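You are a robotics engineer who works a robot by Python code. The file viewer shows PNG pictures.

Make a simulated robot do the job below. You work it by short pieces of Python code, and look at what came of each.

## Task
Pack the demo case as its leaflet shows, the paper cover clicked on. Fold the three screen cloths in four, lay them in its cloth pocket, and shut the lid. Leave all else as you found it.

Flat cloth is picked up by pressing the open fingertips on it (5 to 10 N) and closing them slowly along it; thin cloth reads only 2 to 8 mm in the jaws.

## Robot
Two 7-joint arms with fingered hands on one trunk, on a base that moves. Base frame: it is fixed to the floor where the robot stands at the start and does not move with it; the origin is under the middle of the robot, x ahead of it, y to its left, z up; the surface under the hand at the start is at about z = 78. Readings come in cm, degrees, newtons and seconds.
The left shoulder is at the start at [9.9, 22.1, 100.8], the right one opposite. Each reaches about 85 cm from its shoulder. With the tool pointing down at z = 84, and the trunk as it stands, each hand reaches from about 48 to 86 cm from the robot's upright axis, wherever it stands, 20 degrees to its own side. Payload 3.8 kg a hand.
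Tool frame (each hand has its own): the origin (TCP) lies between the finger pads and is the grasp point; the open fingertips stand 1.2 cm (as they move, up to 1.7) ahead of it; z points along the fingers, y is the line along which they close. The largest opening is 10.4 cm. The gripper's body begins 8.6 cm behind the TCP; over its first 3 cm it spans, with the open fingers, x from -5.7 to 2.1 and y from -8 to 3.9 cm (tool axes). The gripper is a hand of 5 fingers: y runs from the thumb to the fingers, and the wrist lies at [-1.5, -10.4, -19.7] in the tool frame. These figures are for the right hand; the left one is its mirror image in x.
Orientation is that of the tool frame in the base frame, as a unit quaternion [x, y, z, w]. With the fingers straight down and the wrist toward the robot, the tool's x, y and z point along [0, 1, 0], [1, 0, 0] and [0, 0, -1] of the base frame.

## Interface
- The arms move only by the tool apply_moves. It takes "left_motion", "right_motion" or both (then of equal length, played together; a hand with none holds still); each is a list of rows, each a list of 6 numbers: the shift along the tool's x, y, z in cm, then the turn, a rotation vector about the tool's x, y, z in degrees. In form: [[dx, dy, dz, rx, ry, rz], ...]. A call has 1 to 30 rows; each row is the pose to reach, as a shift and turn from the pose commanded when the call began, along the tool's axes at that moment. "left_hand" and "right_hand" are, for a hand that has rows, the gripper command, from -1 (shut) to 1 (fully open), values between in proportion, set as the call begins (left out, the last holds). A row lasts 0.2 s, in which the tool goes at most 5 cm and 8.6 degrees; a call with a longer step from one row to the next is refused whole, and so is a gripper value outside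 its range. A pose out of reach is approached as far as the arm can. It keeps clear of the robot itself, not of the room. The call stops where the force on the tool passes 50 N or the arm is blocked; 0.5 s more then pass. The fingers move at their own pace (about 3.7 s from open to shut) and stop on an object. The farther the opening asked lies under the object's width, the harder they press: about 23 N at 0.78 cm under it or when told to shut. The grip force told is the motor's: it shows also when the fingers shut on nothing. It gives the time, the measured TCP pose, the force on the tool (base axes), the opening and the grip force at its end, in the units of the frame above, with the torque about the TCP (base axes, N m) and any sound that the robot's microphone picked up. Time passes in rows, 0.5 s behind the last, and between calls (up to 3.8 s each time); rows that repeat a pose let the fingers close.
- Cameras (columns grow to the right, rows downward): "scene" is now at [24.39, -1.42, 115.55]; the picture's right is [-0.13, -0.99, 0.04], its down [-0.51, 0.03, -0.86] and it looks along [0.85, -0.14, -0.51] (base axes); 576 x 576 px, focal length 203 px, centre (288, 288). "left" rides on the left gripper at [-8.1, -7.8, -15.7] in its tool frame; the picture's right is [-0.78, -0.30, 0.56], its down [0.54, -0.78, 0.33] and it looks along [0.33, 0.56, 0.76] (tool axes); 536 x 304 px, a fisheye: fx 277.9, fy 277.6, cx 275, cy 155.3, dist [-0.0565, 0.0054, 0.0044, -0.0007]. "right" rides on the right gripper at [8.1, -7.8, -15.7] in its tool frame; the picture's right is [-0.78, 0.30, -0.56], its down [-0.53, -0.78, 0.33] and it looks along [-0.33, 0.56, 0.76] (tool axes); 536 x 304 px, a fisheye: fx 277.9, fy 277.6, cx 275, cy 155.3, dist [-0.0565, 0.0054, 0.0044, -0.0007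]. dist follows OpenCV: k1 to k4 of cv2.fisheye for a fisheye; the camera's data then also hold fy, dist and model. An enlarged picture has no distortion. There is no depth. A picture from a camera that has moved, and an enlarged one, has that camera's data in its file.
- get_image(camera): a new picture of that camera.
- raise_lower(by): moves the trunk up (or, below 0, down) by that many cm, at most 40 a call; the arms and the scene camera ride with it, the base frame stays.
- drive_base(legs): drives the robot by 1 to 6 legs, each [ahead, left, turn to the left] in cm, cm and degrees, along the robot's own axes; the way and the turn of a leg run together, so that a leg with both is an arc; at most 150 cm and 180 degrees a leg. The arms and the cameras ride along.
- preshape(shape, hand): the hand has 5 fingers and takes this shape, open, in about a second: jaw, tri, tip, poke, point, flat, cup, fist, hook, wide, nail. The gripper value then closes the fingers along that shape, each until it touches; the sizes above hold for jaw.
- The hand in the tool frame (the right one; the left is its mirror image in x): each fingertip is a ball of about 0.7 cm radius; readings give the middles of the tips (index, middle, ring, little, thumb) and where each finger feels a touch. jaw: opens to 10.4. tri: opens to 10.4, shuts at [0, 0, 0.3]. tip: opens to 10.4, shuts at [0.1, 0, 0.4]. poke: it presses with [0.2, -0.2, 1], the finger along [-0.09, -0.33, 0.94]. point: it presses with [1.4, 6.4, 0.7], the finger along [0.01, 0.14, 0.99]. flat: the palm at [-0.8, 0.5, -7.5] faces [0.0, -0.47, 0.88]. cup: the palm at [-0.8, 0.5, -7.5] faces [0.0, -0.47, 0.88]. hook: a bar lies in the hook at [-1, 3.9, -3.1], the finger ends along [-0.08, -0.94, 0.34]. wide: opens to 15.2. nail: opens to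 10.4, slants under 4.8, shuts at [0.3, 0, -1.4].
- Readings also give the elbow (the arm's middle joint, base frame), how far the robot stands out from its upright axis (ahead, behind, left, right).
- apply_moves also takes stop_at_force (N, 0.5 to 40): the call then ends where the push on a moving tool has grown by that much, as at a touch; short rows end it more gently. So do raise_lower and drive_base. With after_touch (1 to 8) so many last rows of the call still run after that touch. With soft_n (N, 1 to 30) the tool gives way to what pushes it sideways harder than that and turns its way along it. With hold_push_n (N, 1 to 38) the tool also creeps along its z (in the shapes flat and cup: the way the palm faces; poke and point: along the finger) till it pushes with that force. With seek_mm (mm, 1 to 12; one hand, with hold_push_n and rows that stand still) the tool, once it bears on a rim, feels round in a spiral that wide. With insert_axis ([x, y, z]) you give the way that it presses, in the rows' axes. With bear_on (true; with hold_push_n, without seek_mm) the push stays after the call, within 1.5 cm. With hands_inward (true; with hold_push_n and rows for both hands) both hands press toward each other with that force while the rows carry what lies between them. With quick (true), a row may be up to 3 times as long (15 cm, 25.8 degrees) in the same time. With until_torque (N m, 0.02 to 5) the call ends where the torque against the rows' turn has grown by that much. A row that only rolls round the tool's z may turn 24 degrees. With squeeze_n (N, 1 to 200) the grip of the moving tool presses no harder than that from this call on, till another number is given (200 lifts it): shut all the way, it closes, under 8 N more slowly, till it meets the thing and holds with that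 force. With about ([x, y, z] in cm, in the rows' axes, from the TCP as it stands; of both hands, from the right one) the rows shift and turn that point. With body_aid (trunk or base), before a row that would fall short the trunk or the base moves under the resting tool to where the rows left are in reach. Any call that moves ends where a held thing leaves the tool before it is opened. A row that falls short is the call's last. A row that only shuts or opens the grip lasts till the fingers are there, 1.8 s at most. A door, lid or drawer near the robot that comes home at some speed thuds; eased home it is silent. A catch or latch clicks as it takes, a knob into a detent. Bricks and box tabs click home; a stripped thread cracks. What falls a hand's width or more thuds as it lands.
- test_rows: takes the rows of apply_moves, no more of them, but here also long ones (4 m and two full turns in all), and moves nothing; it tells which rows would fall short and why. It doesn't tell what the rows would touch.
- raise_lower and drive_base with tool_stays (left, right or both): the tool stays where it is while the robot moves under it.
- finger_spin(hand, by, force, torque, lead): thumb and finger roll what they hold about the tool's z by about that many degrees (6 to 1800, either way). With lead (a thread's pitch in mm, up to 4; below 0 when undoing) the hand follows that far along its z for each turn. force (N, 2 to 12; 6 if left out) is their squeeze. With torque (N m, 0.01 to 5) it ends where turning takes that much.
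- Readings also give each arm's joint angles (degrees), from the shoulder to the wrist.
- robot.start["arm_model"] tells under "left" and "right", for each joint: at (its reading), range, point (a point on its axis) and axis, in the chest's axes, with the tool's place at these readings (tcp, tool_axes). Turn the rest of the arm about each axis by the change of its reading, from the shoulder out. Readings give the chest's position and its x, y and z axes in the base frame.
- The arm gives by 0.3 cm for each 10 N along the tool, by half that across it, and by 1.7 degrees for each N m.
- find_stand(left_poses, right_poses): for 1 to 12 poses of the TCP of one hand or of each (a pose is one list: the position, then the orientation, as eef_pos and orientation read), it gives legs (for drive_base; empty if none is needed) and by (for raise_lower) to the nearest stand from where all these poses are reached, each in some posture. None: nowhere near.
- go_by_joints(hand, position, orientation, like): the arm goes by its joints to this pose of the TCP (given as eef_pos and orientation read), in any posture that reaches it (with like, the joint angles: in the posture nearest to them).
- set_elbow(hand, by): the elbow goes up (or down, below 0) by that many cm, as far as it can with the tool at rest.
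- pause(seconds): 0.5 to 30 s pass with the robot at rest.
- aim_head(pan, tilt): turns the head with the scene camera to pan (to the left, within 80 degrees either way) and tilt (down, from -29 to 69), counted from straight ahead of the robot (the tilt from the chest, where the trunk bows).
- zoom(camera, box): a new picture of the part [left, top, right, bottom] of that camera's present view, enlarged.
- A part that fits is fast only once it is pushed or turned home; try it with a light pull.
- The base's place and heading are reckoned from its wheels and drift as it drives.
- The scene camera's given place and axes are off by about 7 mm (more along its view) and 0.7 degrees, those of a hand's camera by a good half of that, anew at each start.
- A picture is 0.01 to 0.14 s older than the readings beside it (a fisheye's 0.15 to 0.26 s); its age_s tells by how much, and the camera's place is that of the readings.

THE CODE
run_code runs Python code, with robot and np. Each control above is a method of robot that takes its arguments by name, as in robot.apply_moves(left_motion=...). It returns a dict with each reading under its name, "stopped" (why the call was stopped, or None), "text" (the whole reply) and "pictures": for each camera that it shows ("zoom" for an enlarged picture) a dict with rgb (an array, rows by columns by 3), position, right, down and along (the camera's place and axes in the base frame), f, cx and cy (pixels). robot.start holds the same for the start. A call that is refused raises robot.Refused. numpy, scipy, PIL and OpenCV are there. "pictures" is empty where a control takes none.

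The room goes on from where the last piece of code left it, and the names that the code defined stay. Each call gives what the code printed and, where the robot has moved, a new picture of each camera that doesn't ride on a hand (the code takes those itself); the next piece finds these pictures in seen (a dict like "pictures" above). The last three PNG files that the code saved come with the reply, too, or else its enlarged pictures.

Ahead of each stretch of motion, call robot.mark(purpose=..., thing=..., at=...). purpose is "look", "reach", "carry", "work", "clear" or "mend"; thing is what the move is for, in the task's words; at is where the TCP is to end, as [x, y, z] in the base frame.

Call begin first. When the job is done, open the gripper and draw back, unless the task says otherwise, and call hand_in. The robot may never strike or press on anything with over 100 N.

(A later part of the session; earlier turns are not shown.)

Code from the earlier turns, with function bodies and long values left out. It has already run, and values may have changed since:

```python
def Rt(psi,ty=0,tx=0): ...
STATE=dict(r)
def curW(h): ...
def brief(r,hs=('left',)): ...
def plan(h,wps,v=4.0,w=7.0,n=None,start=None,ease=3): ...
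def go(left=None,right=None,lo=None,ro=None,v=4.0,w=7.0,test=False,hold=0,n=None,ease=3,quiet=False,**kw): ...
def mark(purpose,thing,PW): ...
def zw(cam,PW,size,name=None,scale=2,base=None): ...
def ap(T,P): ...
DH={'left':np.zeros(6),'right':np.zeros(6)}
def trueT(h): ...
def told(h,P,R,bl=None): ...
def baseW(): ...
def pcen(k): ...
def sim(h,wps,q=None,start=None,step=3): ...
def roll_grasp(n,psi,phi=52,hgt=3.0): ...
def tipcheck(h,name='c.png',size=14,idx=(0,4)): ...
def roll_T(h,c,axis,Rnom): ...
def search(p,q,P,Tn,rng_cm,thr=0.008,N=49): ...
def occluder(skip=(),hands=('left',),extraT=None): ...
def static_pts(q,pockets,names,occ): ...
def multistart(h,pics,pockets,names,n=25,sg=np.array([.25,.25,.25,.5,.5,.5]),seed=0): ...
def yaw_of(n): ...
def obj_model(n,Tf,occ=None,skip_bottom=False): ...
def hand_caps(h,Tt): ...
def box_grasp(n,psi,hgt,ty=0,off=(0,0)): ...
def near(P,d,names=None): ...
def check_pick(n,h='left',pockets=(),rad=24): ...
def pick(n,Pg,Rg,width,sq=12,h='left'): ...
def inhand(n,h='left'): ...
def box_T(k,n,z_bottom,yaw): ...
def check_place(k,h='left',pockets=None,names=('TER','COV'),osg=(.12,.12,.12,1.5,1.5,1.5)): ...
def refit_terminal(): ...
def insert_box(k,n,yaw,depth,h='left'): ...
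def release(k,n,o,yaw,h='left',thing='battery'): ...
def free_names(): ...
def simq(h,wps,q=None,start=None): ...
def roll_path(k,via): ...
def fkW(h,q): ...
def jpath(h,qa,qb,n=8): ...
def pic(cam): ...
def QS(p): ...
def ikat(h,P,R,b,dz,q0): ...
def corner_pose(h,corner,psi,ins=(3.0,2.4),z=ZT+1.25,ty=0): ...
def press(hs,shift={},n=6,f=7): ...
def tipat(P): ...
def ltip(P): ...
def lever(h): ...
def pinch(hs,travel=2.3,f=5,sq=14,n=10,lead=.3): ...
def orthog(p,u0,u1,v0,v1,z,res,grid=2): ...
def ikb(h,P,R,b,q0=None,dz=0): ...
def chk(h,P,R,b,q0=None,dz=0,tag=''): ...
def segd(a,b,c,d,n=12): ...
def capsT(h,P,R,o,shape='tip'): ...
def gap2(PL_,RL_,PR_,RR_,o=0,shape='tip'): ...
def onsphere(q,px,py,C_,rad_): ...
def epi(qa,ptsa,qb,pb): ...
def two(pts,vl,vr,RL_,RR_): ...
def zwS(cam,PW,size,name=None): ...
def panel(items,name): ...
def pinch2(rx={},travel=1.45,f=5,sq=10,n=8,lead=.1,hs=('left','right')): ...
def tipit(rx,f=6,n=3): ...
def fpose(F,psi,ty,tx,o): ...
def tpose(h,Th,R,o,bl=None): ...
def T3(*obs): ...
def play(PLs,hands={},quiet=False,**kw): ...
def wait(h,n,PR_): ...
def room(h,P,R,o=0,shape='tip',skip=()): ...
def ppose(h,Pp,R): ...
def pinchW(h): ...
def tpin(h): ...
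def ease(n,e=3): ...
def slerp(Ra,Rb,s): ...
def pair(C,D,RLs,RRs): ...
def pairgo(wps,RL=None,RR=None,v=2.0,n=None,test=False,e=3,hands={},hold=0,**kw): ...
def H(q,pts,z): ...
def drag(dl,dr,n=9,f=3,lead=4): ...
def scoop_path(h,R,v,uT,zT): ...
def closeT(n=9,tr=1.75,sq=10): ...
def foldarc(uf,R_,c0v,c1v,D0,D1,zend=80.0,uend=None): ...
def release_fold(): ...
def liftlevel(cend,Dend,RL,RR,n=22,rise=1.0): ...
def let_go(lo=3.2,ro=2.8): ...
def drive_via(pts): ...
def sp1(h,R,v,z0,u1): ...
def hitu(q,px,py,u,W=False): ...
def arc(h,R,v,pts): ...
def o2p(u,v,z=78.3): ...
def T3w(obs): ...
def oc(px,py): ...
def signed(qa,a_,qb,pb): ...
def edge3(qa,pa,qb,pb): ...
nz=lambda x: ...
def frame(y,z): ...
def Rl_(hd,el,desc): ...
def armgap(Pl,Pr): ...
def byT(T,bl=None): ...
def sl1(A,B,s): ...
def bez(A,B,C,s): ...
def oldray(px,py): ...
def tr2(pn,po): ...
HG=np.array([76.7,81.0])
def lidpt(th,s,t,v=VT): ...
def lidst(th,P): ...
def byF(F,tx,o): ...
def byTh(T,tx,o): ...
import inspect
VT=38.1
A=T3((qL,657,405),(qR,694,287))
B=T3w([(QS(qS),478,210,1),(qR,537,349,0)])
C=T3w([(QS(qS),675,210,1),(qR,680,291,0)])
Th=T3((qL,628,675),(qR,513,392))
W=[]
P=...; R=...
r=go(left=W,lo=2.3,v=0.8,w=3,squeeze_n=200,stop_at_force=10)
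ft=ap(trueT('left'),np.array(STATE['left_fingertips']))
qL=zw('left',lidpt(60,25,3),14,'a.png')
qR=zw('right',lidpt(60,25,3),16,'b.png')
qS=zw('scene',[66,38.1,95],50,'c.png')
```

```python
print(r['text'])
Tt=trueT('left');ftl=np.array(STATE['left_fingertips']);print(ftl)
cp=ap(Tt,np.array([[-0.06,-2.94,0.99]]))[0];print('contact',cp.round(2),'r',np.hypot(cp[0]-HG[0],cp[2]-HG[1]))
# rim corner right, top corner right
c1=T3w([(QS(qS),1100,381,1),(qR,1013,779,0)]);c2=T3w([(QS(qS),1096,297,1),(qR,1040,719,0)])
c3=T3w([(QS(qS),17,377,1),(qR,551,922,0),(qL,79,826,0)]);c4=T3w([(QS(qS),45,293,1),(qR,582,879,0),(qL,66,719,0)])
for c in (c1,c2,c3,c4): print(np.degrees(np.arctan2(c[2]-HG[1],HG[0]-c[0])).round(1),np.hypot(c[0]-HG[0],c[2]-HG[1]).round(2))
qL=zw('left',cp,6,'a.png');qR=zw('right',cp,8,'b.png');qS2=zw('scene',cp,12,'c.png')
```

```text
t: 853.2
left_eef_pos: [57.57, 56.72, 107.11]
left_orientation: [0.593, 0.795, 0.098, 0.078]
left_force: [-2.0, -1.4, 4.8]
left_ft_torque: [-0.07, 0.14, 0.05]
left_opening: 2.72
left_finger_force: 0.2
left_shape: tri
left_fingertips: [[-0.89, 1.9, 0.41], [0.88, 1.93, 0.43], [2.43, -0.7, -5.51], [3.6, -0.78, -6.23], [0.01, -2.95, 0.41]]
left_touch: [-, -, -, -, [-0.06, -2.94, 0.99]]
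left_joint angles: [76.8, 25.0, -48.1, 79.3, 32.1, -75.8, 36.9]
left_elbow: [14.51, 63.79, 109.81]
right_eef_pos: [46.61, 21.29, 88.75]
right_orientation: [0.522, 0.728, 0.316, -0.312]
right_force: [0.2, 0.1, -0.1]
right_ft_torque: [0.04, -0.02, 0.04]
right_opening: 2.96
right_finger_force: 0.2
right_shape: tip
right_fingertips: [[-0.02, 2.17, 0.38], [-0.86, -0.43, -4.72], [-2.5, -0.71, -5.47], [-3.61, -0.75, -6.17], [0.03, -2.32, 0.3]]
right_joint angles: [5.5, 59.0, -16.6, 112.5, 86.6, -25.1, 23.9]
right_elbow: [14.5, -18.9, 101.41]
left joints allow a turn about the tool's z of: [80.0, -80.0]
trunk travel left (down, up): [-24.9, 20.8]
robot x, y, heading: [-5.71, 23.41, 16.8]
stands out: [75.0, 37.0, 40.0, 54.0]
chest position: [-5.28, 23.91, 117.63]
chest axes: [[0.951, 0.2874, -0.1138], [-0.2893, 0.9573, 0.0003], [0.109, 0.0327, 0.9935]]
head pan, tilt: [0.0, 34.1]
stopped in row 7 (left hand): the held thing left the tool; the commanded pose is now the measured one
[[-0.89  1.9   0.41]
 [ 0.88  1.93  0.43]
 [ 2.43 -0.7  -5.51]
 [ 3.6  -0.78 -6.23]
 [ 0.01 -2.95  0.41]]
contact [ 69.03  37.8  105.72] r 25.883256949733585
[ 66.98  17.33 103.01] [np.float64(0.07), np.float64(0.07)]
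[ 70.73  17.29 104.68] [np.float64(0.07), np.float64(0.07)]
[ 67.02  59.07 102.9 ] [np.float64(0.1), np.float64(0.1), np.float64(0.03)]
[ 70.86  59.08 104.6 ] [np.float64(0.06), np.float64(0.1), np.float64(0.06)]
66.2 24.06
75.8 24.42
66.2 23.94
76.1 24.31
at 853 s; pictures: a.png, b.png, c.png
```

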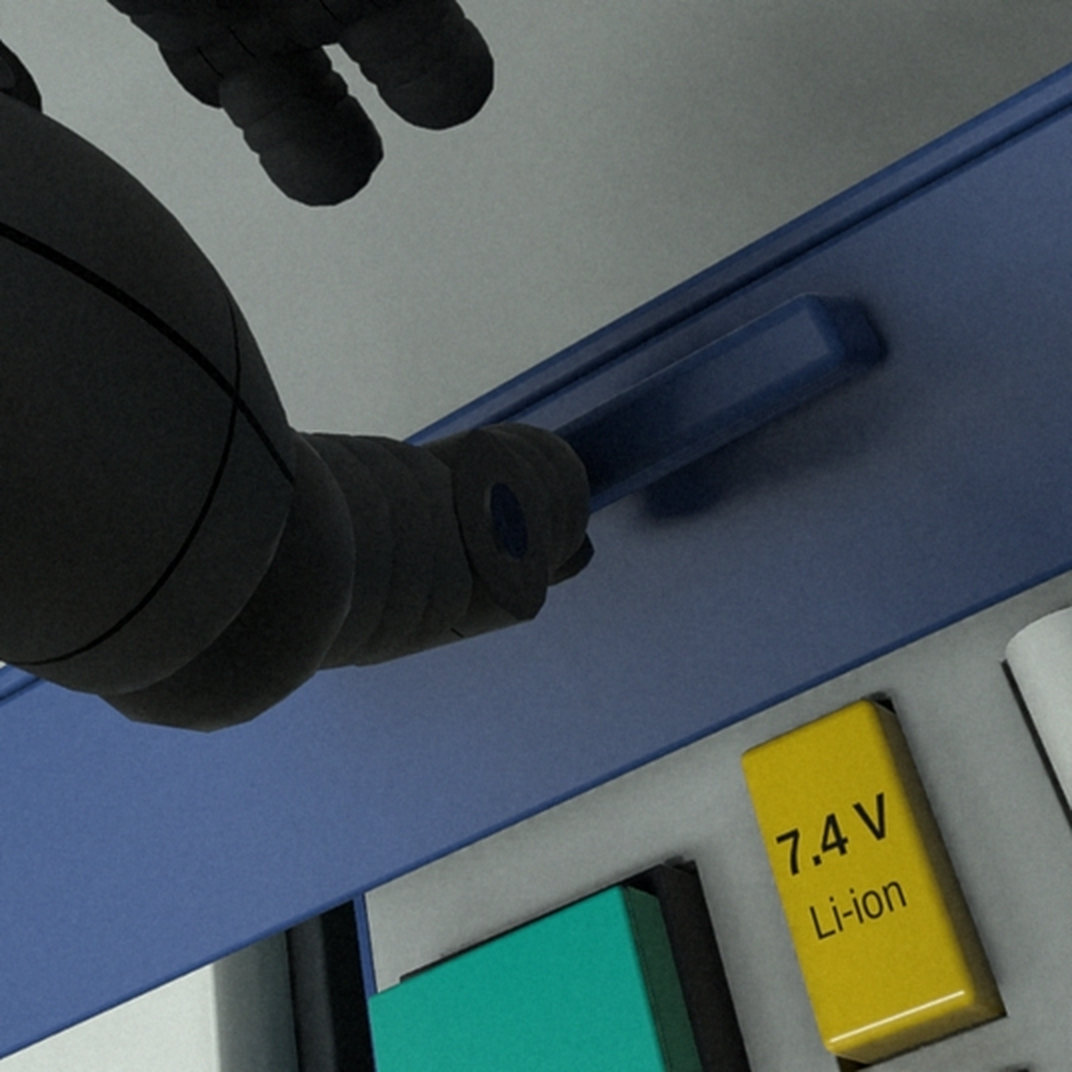

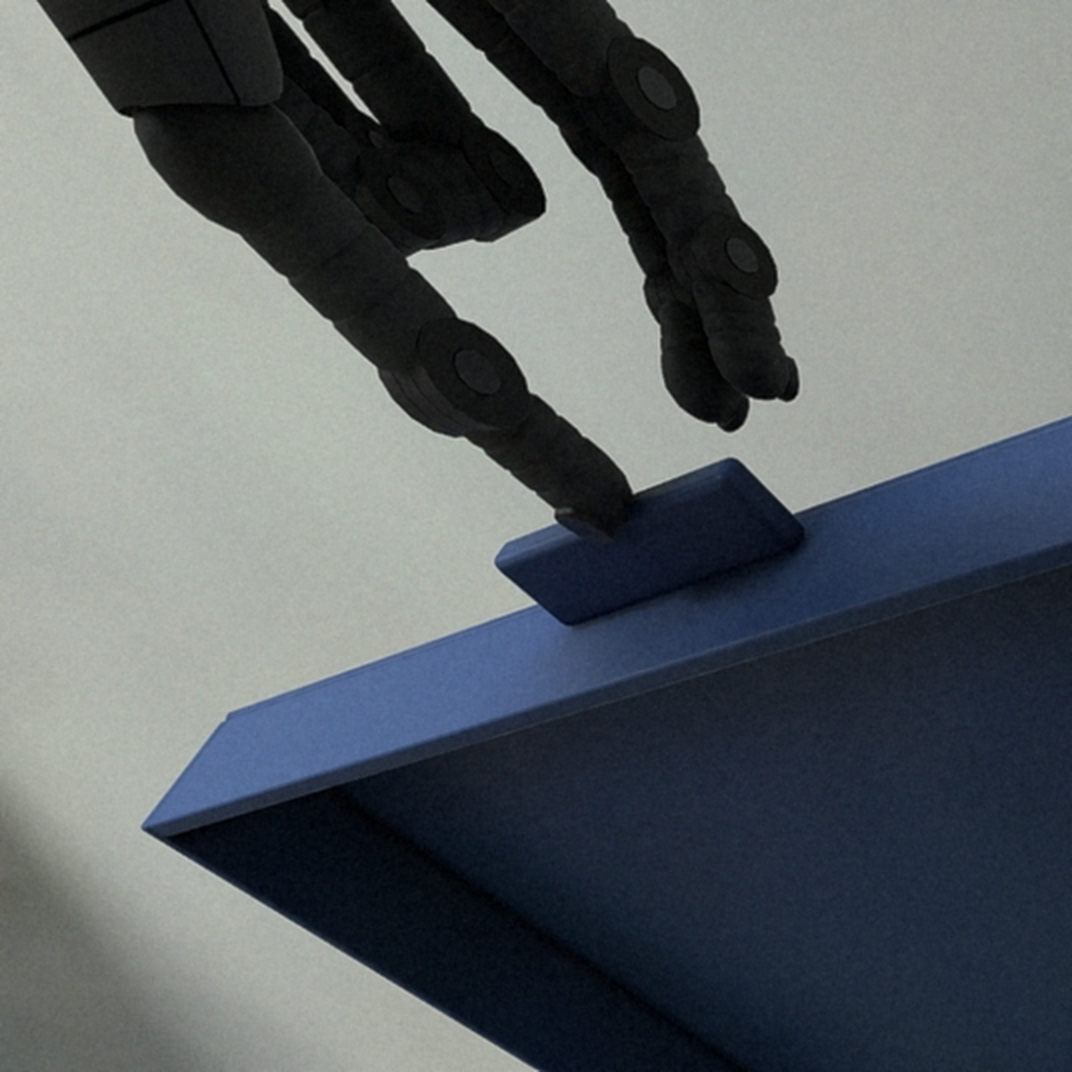

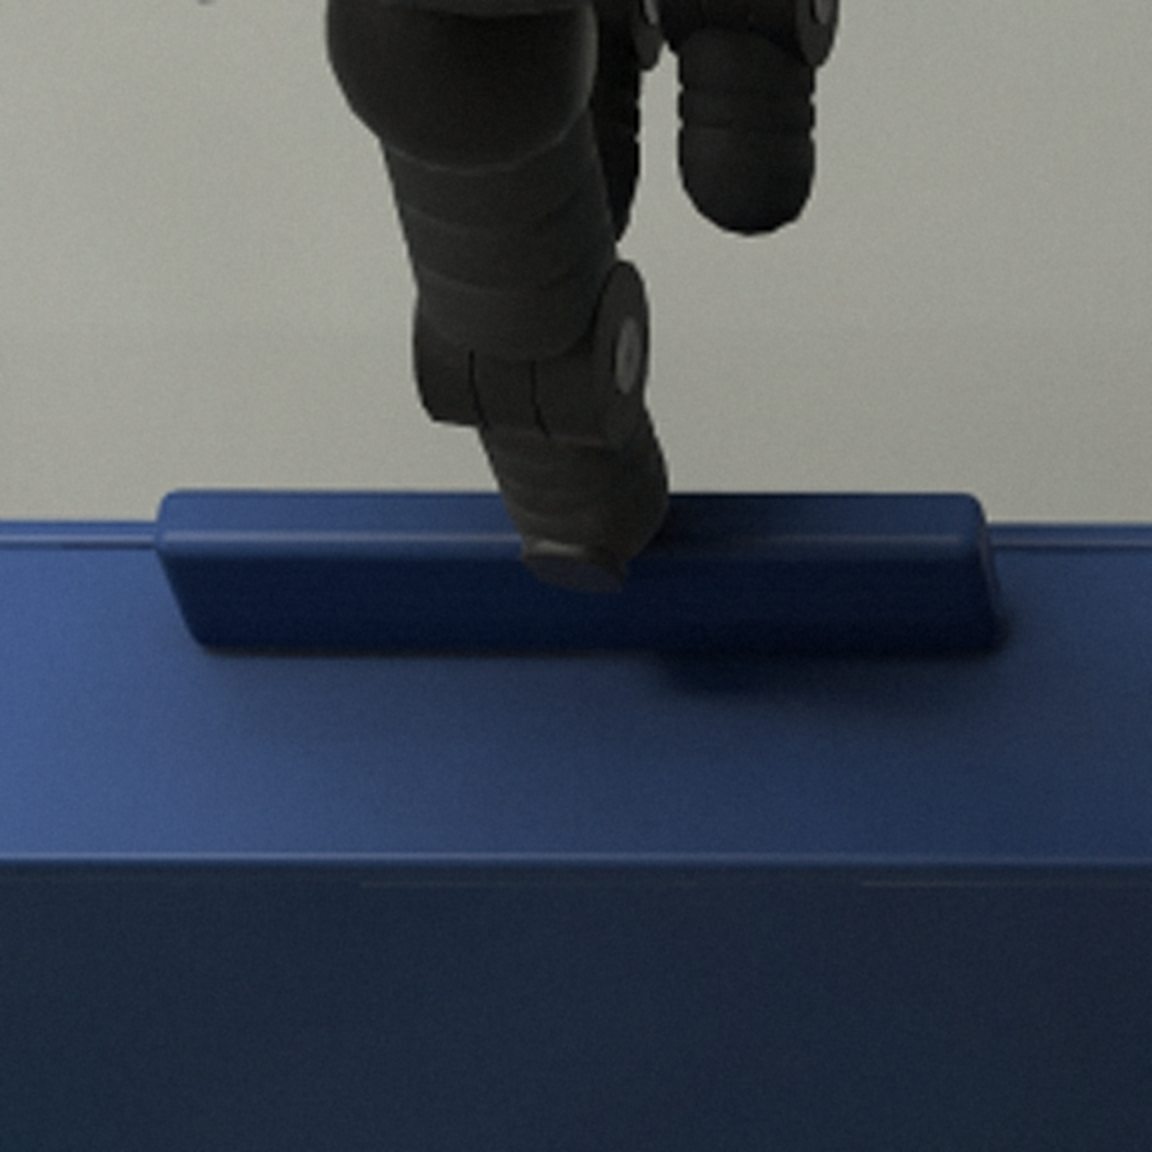

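```python
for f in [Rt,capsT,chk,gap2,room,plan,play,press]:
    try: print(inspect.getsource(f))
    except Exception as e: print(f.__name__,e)
print(curW('right'),DH)
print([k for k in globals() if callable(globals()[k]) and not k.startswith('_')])
```

```text
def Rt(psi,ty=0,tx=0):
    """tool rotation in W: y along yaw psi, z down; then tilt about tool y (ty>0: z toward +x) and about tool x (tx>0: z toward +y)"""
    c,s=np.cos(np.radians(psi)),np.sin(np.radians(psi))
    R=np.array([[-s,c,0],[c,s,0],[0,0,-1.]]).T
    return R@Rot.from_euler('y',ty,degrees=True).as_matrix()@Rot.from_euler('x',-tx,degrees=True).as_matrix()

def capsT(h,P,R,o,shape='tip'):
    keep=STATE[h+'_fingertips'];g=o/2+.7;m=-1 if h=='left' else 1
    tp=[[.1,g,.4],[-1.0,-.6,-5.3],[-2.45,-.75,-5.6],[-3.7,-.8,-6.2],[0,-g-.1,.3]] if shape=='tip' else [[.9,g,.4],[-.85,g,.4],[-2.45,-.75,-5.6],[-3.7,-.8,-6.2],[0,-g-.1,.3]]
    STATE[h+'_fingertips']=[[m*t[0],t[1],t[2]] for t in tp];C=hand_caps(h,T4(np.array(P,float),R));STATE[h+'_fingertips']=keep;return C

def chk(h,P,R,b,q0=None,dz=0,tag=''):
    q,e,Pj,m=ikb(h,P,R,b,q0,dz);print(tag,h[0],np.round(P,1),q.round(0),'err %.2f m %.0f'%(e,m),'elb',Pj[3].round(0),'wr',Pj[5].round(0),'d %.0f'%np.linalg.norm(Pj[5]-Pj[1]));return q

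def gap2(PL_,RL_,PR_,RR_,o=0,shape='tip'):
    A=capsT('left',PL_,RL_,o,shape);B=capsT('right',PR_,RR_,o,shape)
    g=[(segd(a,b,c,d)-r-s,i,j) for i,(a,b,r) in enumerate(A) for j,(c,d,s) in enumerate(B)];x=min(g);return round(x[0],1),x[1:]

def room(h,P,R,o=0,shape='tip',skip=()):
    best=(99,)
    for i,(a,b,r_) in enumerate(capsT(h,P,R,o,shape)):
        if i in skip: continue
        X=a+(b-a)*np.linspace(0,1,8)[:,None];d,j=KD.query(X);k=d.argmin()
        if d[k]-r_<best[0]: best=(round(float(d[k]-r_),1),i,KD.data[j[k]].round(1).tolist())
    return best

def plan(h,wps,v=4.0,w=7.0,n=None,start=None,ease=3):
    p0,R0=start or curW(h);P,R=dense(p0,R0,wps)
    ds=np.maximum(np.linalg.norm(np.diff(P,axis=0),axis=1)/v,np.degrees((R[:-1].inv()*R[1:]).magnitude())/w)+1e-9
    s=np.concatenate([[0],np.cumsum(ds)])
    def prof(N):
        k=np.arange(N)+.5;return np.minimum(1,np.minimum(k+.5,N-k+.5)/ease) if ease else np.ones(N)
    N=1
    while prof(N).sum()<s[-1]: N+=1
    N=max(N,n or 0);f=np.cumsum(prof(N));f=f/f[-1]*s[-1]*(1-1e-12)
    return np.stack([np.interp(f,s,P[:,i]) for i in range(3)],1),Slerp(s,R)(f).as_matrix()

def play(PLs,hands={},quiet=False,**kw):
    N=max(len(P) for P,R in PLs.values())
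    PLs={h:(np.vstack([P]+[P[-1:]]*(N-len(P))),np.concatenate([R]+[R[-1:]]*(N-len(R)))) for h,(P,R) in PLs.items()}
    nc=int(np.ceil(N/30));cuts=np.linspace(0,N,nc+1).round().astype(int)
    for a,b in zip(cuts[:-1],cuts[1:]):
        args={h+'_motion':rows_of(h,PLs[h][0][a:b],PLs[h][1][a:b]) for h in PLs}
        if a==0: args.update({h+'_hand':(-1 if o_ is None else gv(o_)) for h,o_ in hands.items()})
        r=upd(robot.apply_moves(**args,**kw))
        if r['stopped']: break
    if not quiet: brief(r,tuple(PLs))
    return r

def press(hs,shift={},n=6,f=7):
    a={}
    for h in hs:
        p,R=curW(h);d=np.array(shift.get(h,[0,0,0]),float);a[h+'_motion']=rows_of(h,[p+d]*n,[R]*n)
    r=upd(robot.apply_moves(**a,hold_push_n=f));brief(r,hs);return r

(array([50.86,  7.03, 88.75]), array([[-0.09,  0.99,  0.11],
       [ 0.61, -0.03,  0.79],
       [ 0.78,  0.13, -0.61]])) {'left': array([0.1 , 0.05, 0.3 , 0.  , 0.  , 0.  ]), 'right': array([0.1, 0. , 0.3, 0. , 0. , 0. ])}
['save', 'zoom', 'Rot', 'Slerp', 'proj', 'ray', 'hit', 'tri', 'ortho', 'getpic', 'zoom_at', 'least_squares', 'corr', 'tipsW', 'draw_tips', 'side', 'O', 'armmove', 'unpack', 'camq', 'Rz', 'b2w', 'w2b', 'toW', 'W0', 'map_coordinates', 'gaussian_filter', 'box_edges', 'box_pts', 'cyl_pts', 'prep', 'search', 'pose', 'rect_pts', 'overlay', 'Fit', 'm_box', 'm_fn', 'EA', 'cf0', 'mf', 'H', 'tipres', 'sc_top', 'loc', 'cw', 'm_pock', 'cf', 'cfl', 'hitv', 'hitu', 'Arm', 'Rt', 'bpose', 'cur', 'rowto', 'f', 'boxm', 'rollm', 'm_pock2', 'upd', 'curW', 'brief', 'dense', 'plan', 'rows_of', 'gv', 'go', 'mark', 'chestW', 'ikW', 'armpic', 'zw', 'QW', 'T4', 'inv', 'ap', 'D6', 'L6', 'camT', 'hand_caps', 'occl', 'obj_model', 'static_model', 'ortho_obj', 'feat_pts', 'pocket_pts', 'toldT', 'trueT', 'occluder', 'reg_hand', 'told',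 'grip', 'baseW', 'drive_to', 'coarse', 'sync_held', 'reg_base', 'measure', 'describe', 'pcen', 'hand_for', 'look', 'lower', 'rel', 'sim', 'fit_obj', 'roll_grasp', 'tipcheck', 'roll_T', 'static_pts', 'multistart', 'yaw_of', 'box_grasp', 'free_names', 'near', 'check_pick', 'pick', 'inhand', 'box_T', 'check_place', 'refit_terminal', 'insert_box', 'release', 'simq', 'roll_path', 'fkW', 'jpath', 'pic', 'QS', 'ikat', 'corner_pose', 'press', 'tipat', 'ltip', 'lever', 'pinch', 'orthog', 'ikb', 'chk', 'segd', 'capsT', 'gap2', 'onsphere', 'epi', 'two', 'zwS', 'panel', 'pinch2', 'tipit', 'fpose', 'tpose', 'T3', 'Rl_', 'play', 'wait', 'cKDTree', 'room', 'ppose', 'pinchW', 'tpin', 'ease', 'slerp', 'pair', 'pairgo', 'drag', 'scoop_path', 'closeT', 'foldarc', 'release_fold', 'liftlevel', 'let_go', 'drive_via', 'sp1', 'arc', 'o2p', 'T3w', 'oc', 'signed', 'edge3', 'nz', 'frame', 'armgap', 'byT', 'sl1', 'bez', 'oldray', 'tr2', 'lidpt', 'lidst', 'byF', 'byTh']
at 853 s; pictures: none, as the robot has not moved
```

```python
b=baseW();print(b)
VS=17.3
def sidegap(P,R,th,o=2.96):
    "min gap of right hand capsules to lid box (solid side wall + front wall + top)"
    C=capsT('right',P,R,o,'tip');out=[]
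    for i,(a,b_,r_) in enumerate(C):
        X=a+(b_-a)*np.linspace(0,1,30)[:,None]
        c,sn=np.cos(np.radians(th)),np.sin(np.radians(th));d0=X[:,0]-HG[0];d1=X[:,2]-HG[1]
        L=np.stack([-c*d0+sn*d1,sn*d0+c*d1,X[:,1]],1)
        g=[]
        for lo,hi in [([0,0,VS],[24.05,4.3,VS+.4]),([23.65,0,VS],[24.05,4.3,59]),([0,3.9,VS],[24.05,4.3,59])]:
            g.append((np.linalg.norm(np.maximum(np.maximum(lo-L,L-hi),0),axis=1)-r_).min())
        out.append((round(min(g),2),i,int(np.argmin(g))))
    return sorted(out)[:3]
PLn,RLn=curW('left')
for psi,ty,tx in [(0,53,0),(0,65,0),(0,65,20),(0,60,30),(0,70,30)]:
    print('---',psi,ty,tx);q=None
    for th in (66,45,28,14):
        R=Rt(psi,ty,tx);tip=lidpt(th,21.5,-1.6,19.3);P=tip-R@[0,2.17,.38]
        q=chk('right',P,R,b,q,tag=str(th));print('     ',sidegap(P,R,th),room('right',P,R,2.96),gap2(PLn,RLn,P,R,3))
```

```text
[ 1.35 24.09  0.11]
--- 0 53 0
66 r [ 64.3  19.  100.2] [ 53.  33. -37.  89.  69. -51.  47.] err 0.00 m 55 elb [ 26. -12. 101.] wr [ 54.   2. 111.] d 48
      [(np.float64(-0.84), 7, 0), (np.float64(-0.46), 6, 0), (np.float64(0.84), 8, 0)] (2.3, 0, [63.5, 7.5, 112.6]) (np.float64(13.5), (17, 17))
45 r [58.2 19.  95.3] [ 40.  41. -37. 103.  64. -45.  53.] err 0.00 m 41 elb [ 21. -15.  99.] wr [ 48.   2. 106.] d 43
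      [(np.float64(-0.85), 7, 0), (np.float64(-0.46), 6, 0), (np.float64(0.84), 8, 0)] (10.0, 0, [63.5, 7.5, 112.6]) (np.float64(16.8), (17, 17))
28 r [54.8 19.  89.9] [ 31.  43. -37. 107.  61. -38.  53.] err 0.00 m 37 elb [ 17. -16.  98.] wr [ 44.   2. 101.] d 42
      [(np.float64(-0.85), 7, 0), (np.float64(-0.46), 6, 0), (np.float64(0.84), 8, 0)] (7.8, 5, [52.5, 19.2, 81.0]) (np.float64(20.9), (17, 17))
14 r [53.3 19.  84.9] [ 26.  43. -39. 104.  60. -32.  49.] err 0.00 m 40 elb [ 16. -16.  97.] wr [43.  2. 96.] d 43
      [(np.float64(-0.85), 7, 0), (np.float64(-0.46), 6, 0), (np.float64(0.84), 8, 0)] (3.0, 7, [55.5, 18.5, 81.0]) (np.float64(24.6), (17, 17))
--- 0 65 0
66 r [ 64.3  19.  100.2] [ 46.  31. -30.  87.  78. -46.  40.] err 0.00 m 54 elb [ 24. -11.  99.] wr [ 54.   0. 107.] d 49
      [(np.float64(-0.5), 7, 0), (np.float64(0.02), 6, 0), (np.float64(1.13), 8, 0)] (4.5, 0, [63.5, 6.5, 112.6]) (np.float64(17.3), (17, 17))
45 r [58.2 19.  95.2] [ 31.  35. -27. 100.  75. -40.  42.] err 0.00 m 44 elb [ 19. -13.  96.] wr [ 48.   0. 102.] d 44
      [(np.float64(-0.72), 7, 0), (np.float64(0.02), 6, 0), (np.float64(1.13), 8, 0)] (11.3, 17, [63.5, 7.0, 112.6]) (np.float64(20.6), (17, 17))
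28 r [54.8 19.  89.8] [ 21.  36. -26. 102.  75. -36.  35.] err 0.00 m 42 elb [ 15. -14.  94.] wr [44.  0. 97.] d 44
      [(np.float64(-0.78), 7, 0), (np.float64(0.02), 6, 0), (np.float64(1.14), 8, 0)] (6.7, 14, [58.0, 17.2, 81.0]) (np.float64(24.5), (17, 17))
14 r [53.3 19.  84.8] [ 15.  32. -24.  99.  79. -33.  25.] err 0.00 m 45 elb [ 12. -12.  93.] wr [43.  0. 92.] d 45
      [(np.float64(-0.73), 7, 0), (np.float64(0.02), 6, 0), (np.float64(1.17), 8, 0)] (2.8, 14, [56.5, 17.2, 81.0]) (np.float64(28.1), (17, 17))
--- 0 65 20
66 r [64.3 19.6 99.8] [ 32.  25. -25. 102.  35. -36.  69.] err 0.00 m 42 elb [20. -9. 94.] wr [ 48.   5. 105.] d 44
      [(np.float64(0.31), 7, 0), (np.float64(0.48), 6, 0), (np.float64(1.73), 8, 0)] (7.2, 1, [63.5, 12.0, 112.6]) (np.float64(15.5), (17, 17))
45 r [58.2 19.6 94.9] [ 17.  27. -23. 112.  29. -32.  70.] err 0.00 m 32 elb [ 14. -10.  92.] wr [ 42.   5. 100.] d 40
      [(np.float64(-0.14), 7, 0), (np.float64(0.2), 6, 0), (np.float64(1.54), 8, 0)] (11.9, 15, [56.8, 17.2, 81.0]) (np.float64(20.6), (17, 17))
28 r [54.8 19.6 89.5] [  8.  27. -23. 112.  27. -25.  68.] err 0.00 m 32 elb [  9. -10.  91.] wr [38.  5. 94.] d 40
      [(np.float64(-0.4), 7, 0), (np.float64(0.17), 6, 0), (np.float64(1.42), 8, 0)] (6.8, 15, [53.5, 17.2, 81.0]) (np.float64(25.5), (17, 17))
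14 r [53.3 19.6 84.5] [  4.  27. -25. 107.  27. -16.  65.] err 0.00 m 37 elb [  7. -10.  90.] wr [37.  5. 89.] d 42
      [(np.float64(-0.54), 7, 0), (np.float64(0.17), 6, 0), (np.float64(1.3), 9, 0)] (2.4, 5, [52.5, 20.5, 81.0]) (np.float64(29.5), (17, 17))
--- 0 60 30
66 r [64.4 20.  99.6] [ 28.  18. -24. 106.  11. -39.  77.] err 0.00 m 38 elb [19. -5. 92.] wr [ 46.   9. 104.] d 42
      [(np.float64(0.64), 7, 0), (np.float64(0.66), 6, 0), (np.float64(1.93), 8, 0)] (7.3, 1, [63.5, 12.0, 112.6]) (np.float64(13.8), (17, 17))
45 r [58.3 20.  94.7] [ 13.  19. -23. 115.   4. -35.  79.] err 0.00 m 29 elb [12. -6. 90.] wr [39.  9. 99.] d 39
      [(np.float64(0.0), 7, 0), (np.float64(0.05), 6, 0), (np.float64(1.52), 8, 0)] (11.9, 15, [56.0, 17.2, 81.0]) (np.float64(19.9), (17, 17))
28 r [54.9 20.  89.3] [  3.  18. -22. 115.  -2. -26.  79.] err 0.00 m 29 elb [ 7. -6. 89.] wr [36.  9. 94.] d 39
      [(np.float64(-0.42), 7, 0), (np.float64(-0.11), 6, 0), (np.float64(1.25), 8, 0)] (6.7, 15, [52.8, 17.2, 81.0]) (np.float64(25.3), (17, 17))
14 r [53.4 20.  84.3] [ -2.  15. -21. 109.  -5. -17.  78.] err 0.00 m 35 elb [ 4. -4. 89.] wr [34.  9. 89.] d 41
      [(np.float64(-0.67), 7, 0), (np.float64(-0.11), 6, 0), (np.float64(1.0), 9, 0)] (1.8, 5, [52.5, 21.2, 81.0]) (np.float64(29.5), (17, 17))
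--- 0 70 30
66 r [64.4 20.  99.7] [ 25.  15. -21. 104.  14. -33.  79.] err 0.00 m 38 elb [17. -4. 91.] wr [ 46.   8. 102.] d 43
      [(np.float64(0.76), 7, 0), (np.float64(1.06), 6, 0), (np.float64(2.25), 8, 0)] (8.3, 1, [63.5, 12.0, 112.6]) (np.float64(15.7), (17, 17))
45 r [58.3 20.  94.8] [ 10.  16. -20. 113.   8. -28.  81.] err 0.00 m 31 elb [10. -5. 89.] wr [39.  8. 97.] d 39
      [(np.float64(0.33), 7, 0), (np.float64(0.57), 6, 0), (np.float64(1.97), 8, 0)] (11.0, 15, [56.0, 17.2, 81.0]) (np.float64(21.6), (17, 17))
28 r [54.9 20.  89.4] [  1.  15. -20. 112.   5. -19.  79.] err 0.00 m 32 elb [ 6. -4. 89.] wr [36.  8. 92.] d 40
      [(np.float64(-0.01), 7, 0), (np.float64(0.33), 6, 0), (np.float64(1.73), 8, 0)] (5.8, 15, [52.8, 17.2, 81.0]) (np.float64(25.9), (5, 7))
14 r [53.4 20.  84.4] [ -3.  14. -20. 106.   6. -10.  75.] err 0.00 m 37 elb [ 4. -4. 89.] wr [34.  8. 87.] d 42
      [(np.float64(-0.23), 7, 0), (np.float64(0.25), 6, 0), (np.float64(1.51), 9, 0)] (2.0, 15, [52.5, 17.2, 81.0]) (np.float64(29.8), (5, 7))
at 853 s; pictures: none, as the robot has not moved
```

```python
RS=Rt(0,68,20)
def side_pose(th,t_,s=21.3,v=19.4): return lidpt(th,s,t_,v)-RS@[0,2.17,.38]
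Pa=side_pose(66.2,-5.0,20.5,19.0);Pb=side_pose(66.2,-1.7)
print(sidegap(Pb,RS,66.2))
W=[told('right',Pa,RS,3.0),told('right',Pb,RS)]
PL=plan('right',W,2.0,5)
print(min(sidegap(p+DH['right'][:3],R,66.2)[0][0] for p,R in zip(*PL)),min(room('right',p,R,2.96)[0] for p,R in zip(*PL)),len(PL[0]))
mark('mend','lid',Pb)
r=go(right=W,v=2.0,w=5,ease=4);brief(r,('left',))
qR=zw('right',lidpt(66.2,21.3,-.5,18),14,'a.png');qS=zw('scene',lidpt(66.2,21.3,-.5,18),20,'b.png');qL=zw('left',lidpt(66.2,25.5,3),8,'c.png')
```

```text
[(np.float64(0.45), 7, 0), (np.float64(0.6), 6, 0), (np.float64(1.81), 8, 0)]
0.45 8.1 13
t 856.5 stopped: None [('left_touch', [None, None, None, None, [-0.01, -1.96, 0.88]])]
  right W [64.31 19.73 99.38] F [-0.3, 0.2, -0.1] T [0.04, -0.04, -0.03] open 2.96 grip 0.0 elbow [19.26 -7.08 92.79] q [29.4, 20.9, -21.2, 100.9, 38.1, -35.9, 62.9]
t 856.5 stopped: None [('left_touch', [None, None, None, None, [-0.01, -1.96, 0.88]])]
  left W [ 71.49  37.86 107.07] F [-1.3, -1.6, 4.6] T [-0.06, 0.07, 0.03] open 2.32 grip 0.1 elbow [ 32.26  57.09 109.7 ] q [76.6, 25.2, -48.0, 79.6, 32.0, -75.7, 37.0]
at 856 s; pictures: scene, a.png, b.png, c.png
```

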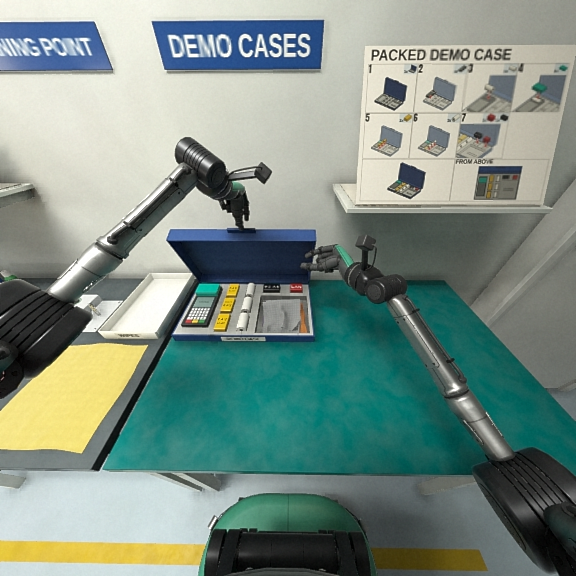

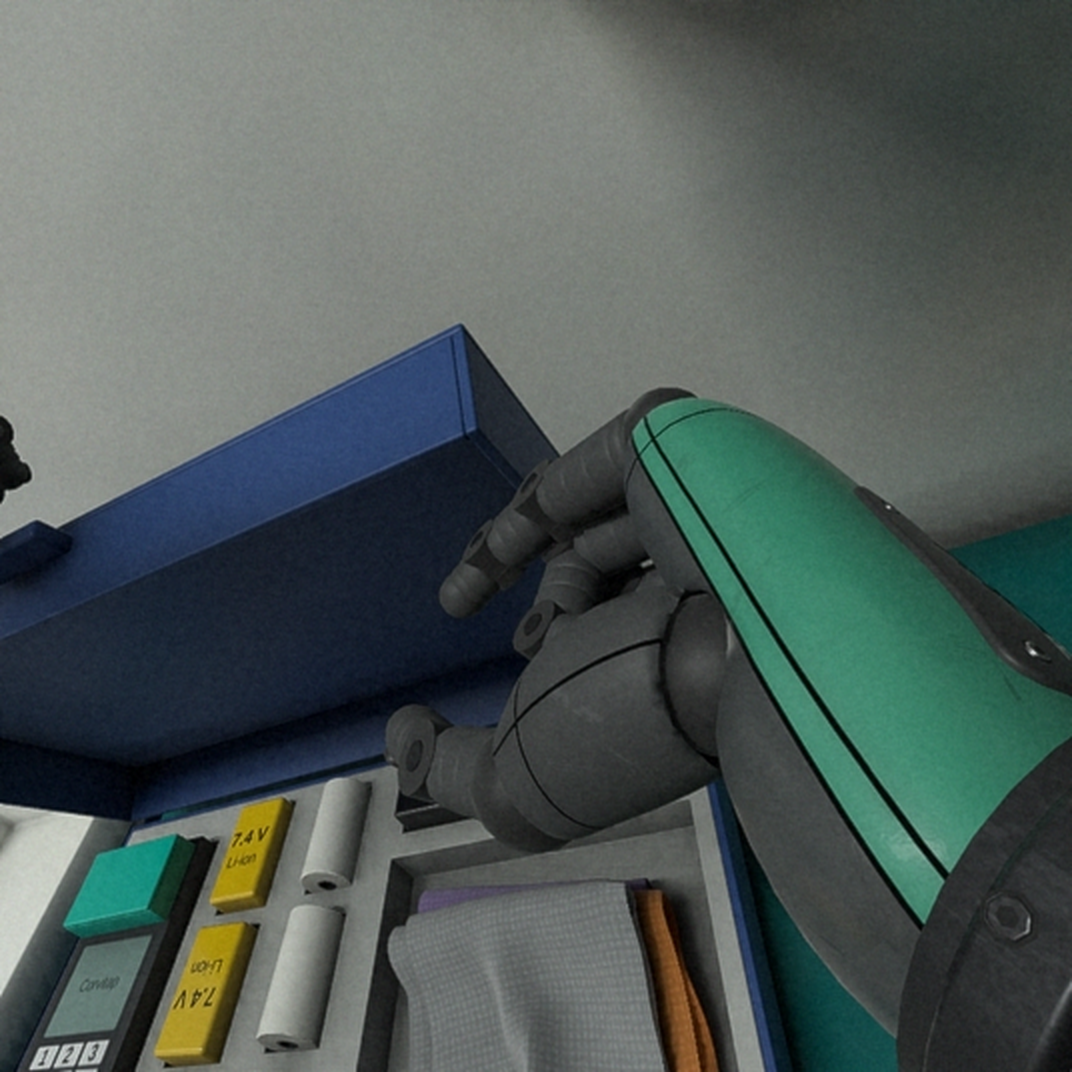

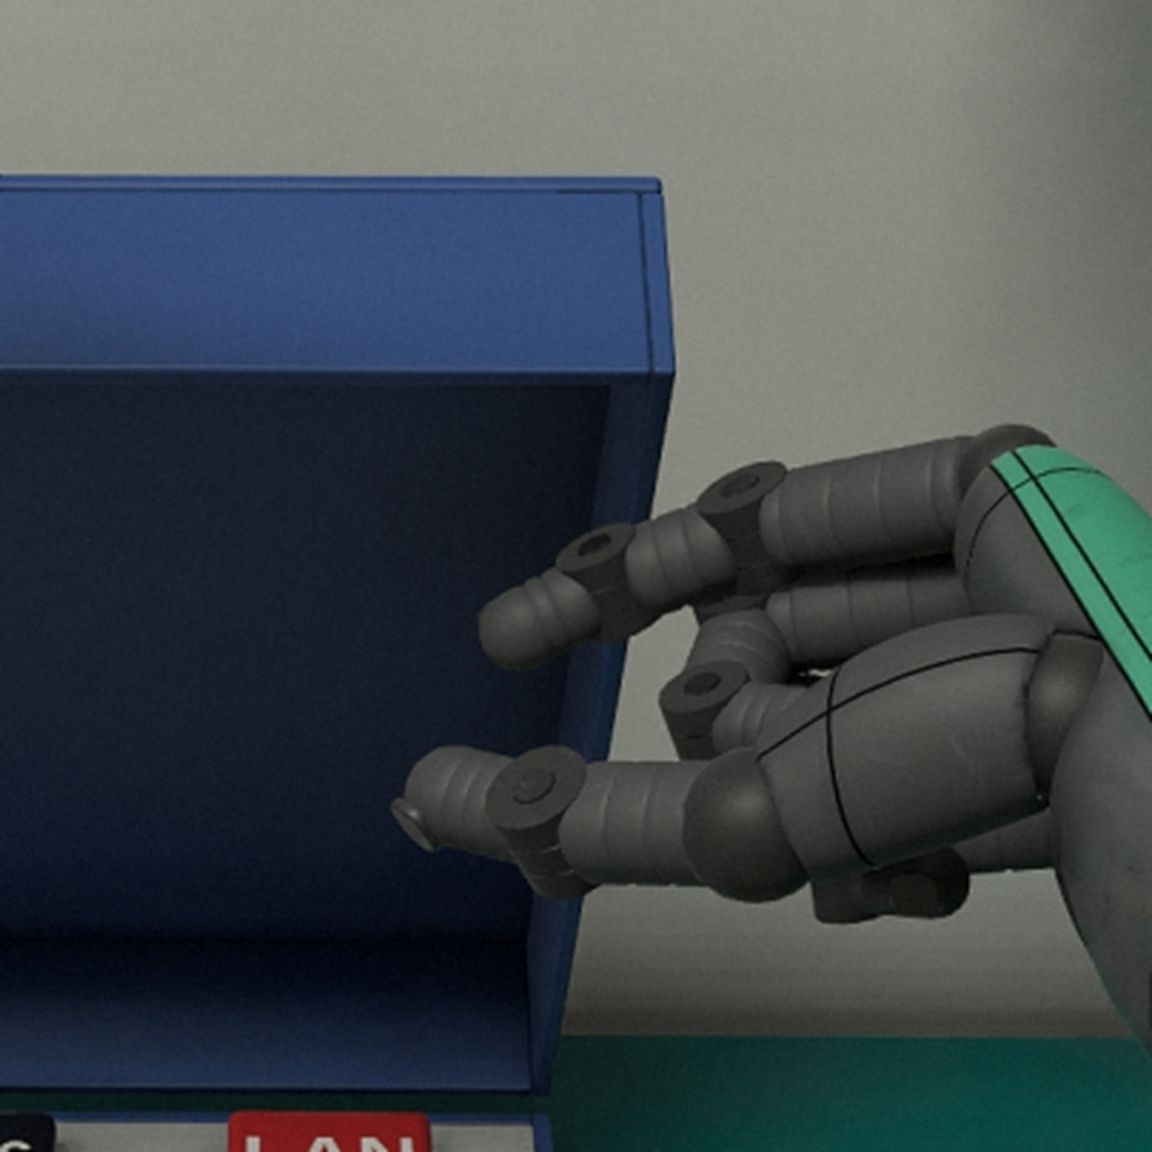

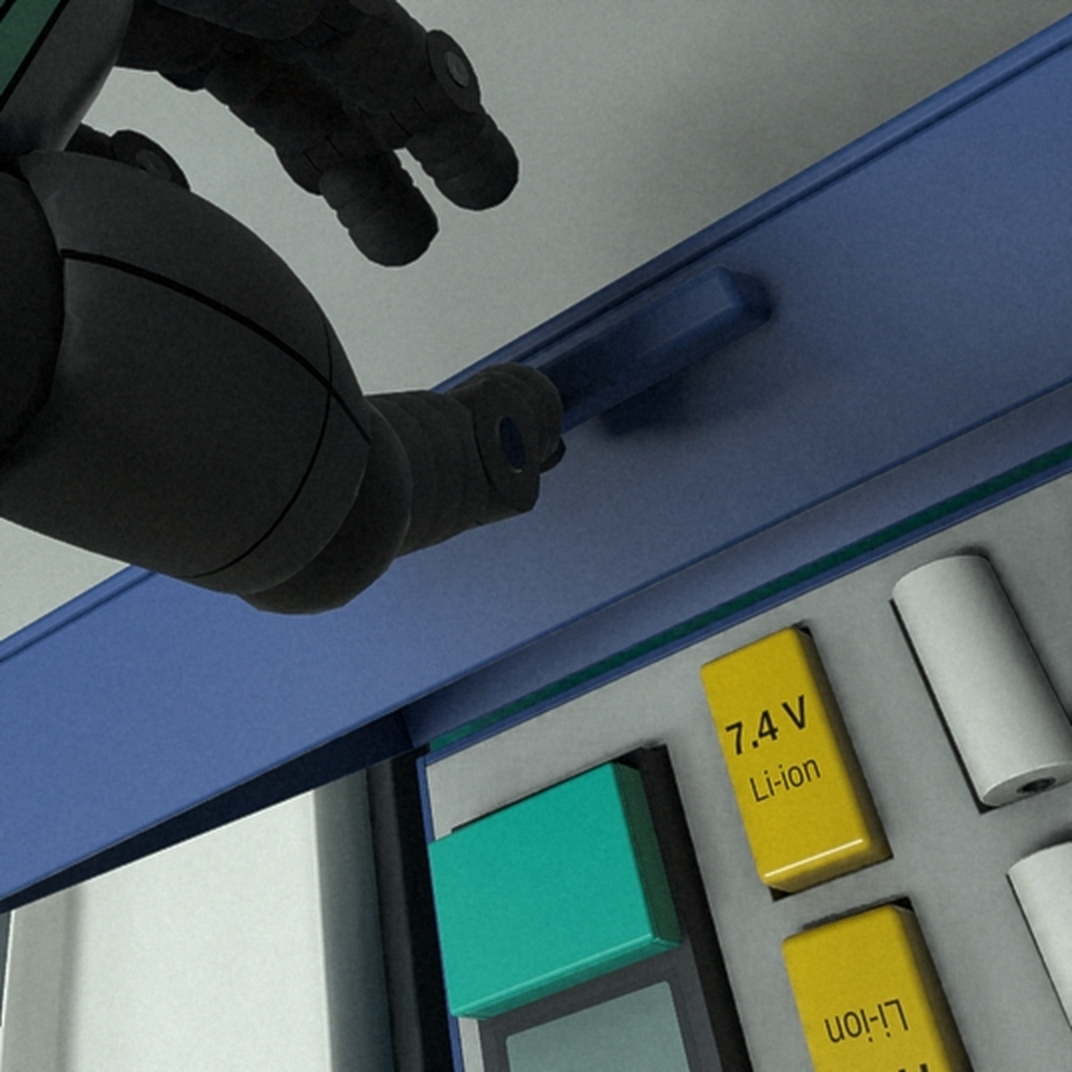

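```python
tip=T3w([(QS(qS),522,630,1),(qR,465,590,0)]);rim=T3w([(QS(qS),675,373,1),(qR,477,430,0)])
th=np.degrees(np.arctan2(rim[2]-HG[1],HG[0]-rim[0]));print(th,lidst(th,tip),lidst(th,ap(trueT('right'),np.array(STATE['right_fingertips']))[0]))
b=baseW();q=None
for nm,(P,R) in [('up',byTh(lidpt(66,28.3,3,VT),20,2.3)),('m1',byTh(lidpt(50,29.5,3,VT),36,3)),('m2',byTh(lidpt(30,29.5,2.5,VT),50,3)),('pre',byTh(lidpt(15,27.6,1.0,VT),56,3)),('in',byTh(lidpt(15,25.3,1.2,VT),56,3)),('end',byTh(lidpt(0,25.3,1.8,VT),60,3))]:
    q=chk('left',P,R,b,q,tag=nm);print('    ',room('left',P,R,3,'tri'),gap2(P,R,side_pose(15,-1.7),RS,3))
for th in (68,55,40,28,15): print(th,sidegap(side_pose(th,-1.9),RS,th),room('right',side_pose(th,-1.9),RS,2.96))
```

```text
[66.64 19.59 99.43] [np.float64(0.08), np.float64(0.08)]
[ 68.12  17.25 103.32] [np.float64(0.05), np.float64(0.05)]
68.97483095143421 [20.81 -2.78] [21.18 -2.7 ]
up l [ 69.6  38.1 109. ] [ 82.  34. -59.  90.  35. -72.  47.] err 0.00 m 43 elb [ 31.  61. 112.] wr [ 53.  40. 124.] d 48
     (7.2, 7, [78.9, 37.2, 105.5]) (np.float64(28.6), (17, 17))
m1 l [ 61.7  38.1 107.1] [ 68.  49. -59. 119.  12. -71.  66.] err 0.01 m 25 elb [ 25.  67. 108.] wr [ 42.  40. 117.] d 36
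     (14.5, 7, [78.9, 37.2, 105.5]) (np.float64(20.4), (17, 17))
m2 l [53.6 38.1 99.8] [ 34.  53. -53. 134. -29. -67.  78.] err 0.01 m 10 elb [ 16.  68. 101.] wr [ 32.  40. 104.] d 30
     (14.2, 5, [54.2, 38.0, 82.8]) (np.float64(14.1), (17, 17))
pre l [51.3 38.1 91.1] [ 10.  45. -46. 125. -61. -55.  91.] err 0.01 m 19 elb [ 9. 66. 95.] wr [29. 40. 93.] d 34
     (6.5, 5, [54.2, 38.0, 82.8]) (np.float64(14.3), (17, 17))
in l [53.6 38.1 90.7] [  7.  38. -39. 121. -61. -48.  87.] err 0.00 m 23 elb [ 8. 63. 93.] wr [31. 40. 93.] d 36
     (5.2, 5, [54.2, 38.0, 82.8]) (np.float64(13.7), (17, 17))
end l [52.3 38.1 84.9] [  4.  36. -43. 110. -82. -48. 106.] err 0.01 m 34 elb [ 7. 62. 92.] wr [30. 40. 86.] d 40
     (1.2, 5, [52.5, 38.0, 81.0]) (np.float64(14.7), (17, 3))
68 [(np.float64(0.69), 7, 0), (np.float64(0.78), 6, 0), (np.float64(1.96), 8, 0)] (7.4, 1, [63.5, 12.0, 112.6])
55 [(np.float64(0.41), 7, 0), (np.float64(0.51), 6, 0), (np.float64(1.83), 8, 0)] (10.9, 1, [63.5, 12.0, 112.6])
40 [(np.float64(0.13), 7, 0), (np.float64(0.3), 6, 0), (np.float64(1.7), 8, 0)] (9.8, 15, [55.5, 17.2, 81.0])
28 [(np.float64(-0.05), 7, 0), (np.float64(0.21), 6, 0), (np.float64(1.61), 8, 0)] (6.1, 14, [56.5, 17.2, 81.0])
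15 [(np.float64(-0.18), 7, 0), (np.float64(0.18), 6, 0), (np.float64(1.53), 8, 0)] (2.4, 5, [52.5, 20.8, 81.0])
at 856 s; pictures: none, as the robot has not moved
```

```python
Tn=ap(trueT('left'),np.array(STATE['left_fingertips']))[4];s0,t0=lidst(69,Tn);print(s0,t0)
Pa,Ra=byTh(lidpt(66.3,s0-.05,t0,37.9),17,2.3);Pb,Rb=byTh(lidpt(64,28.4,t0,38.0),22,2.3)
mark('mend','lid',Pb)
r=go(left=[told('left',Pa,Ra,0.4),told('left',Pb,Rb)],v=0.5,w=2,ease=2);brief(r,('right',));print(r['right_touch'])
qR=zw('right',lidpt(66.2,21.3,-.5,18),14,'a.png');qS=zw('scene',lidpt(66.2,21.3,-.5,30),45,'b.png')
```

```text
26.45 2.58
t 858.7 stopped: None []
  left W [ 68.21  38.02 108.06] F [-0.2, -0.1, 0.1] T [0.0, -0.01, 0.01] open 2.36 grip 0.1 elbow [ 30.14  60.14 107.81] q [71.0, 31.8, -47.4, 95.6, 25.8, -76.3, 43.9]
t 858.7 stopped: None []
  right W [64.37 19.75 99.34] F [-0.1, 0.2, -0.1] T [0.04, -0.04, -0.01] open 2.96 grip 0.0 elbow [19.26 -7.08 92.79] q [29.4, 20.9, -21.1, 101.0, 38.0, -35.9, 62.9]
Traceback (most recent call last):
  File "code390", line 4, in <module>
    r=go(left=[told('left',Pa,Ra,0.4),told('left',Pb,Rb)],v=0.5,w=2,ease=2);brief(r,('right',));print(r['right_touch'])
                                                                                                      ~^^^^^^^^^^^^^^^
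KeyError: 'right_touch'
at 859 s; pictures: scene
```

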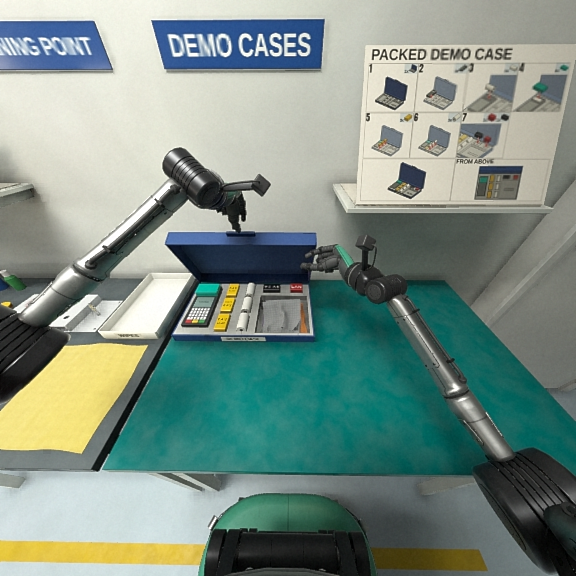

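```python
qR=zw('right',lidpt(66.2,21.3,-.5,18),14,'a.png');qS=zw('scene',lidpt(66.2,21.3,-.5,18),20,'b.png');qL=zw('left',lidpt(66.2,21.3,-.5,18),14,'c.png')
```

```text
at 859 s; pictures: a.png, b.png, c.png
```

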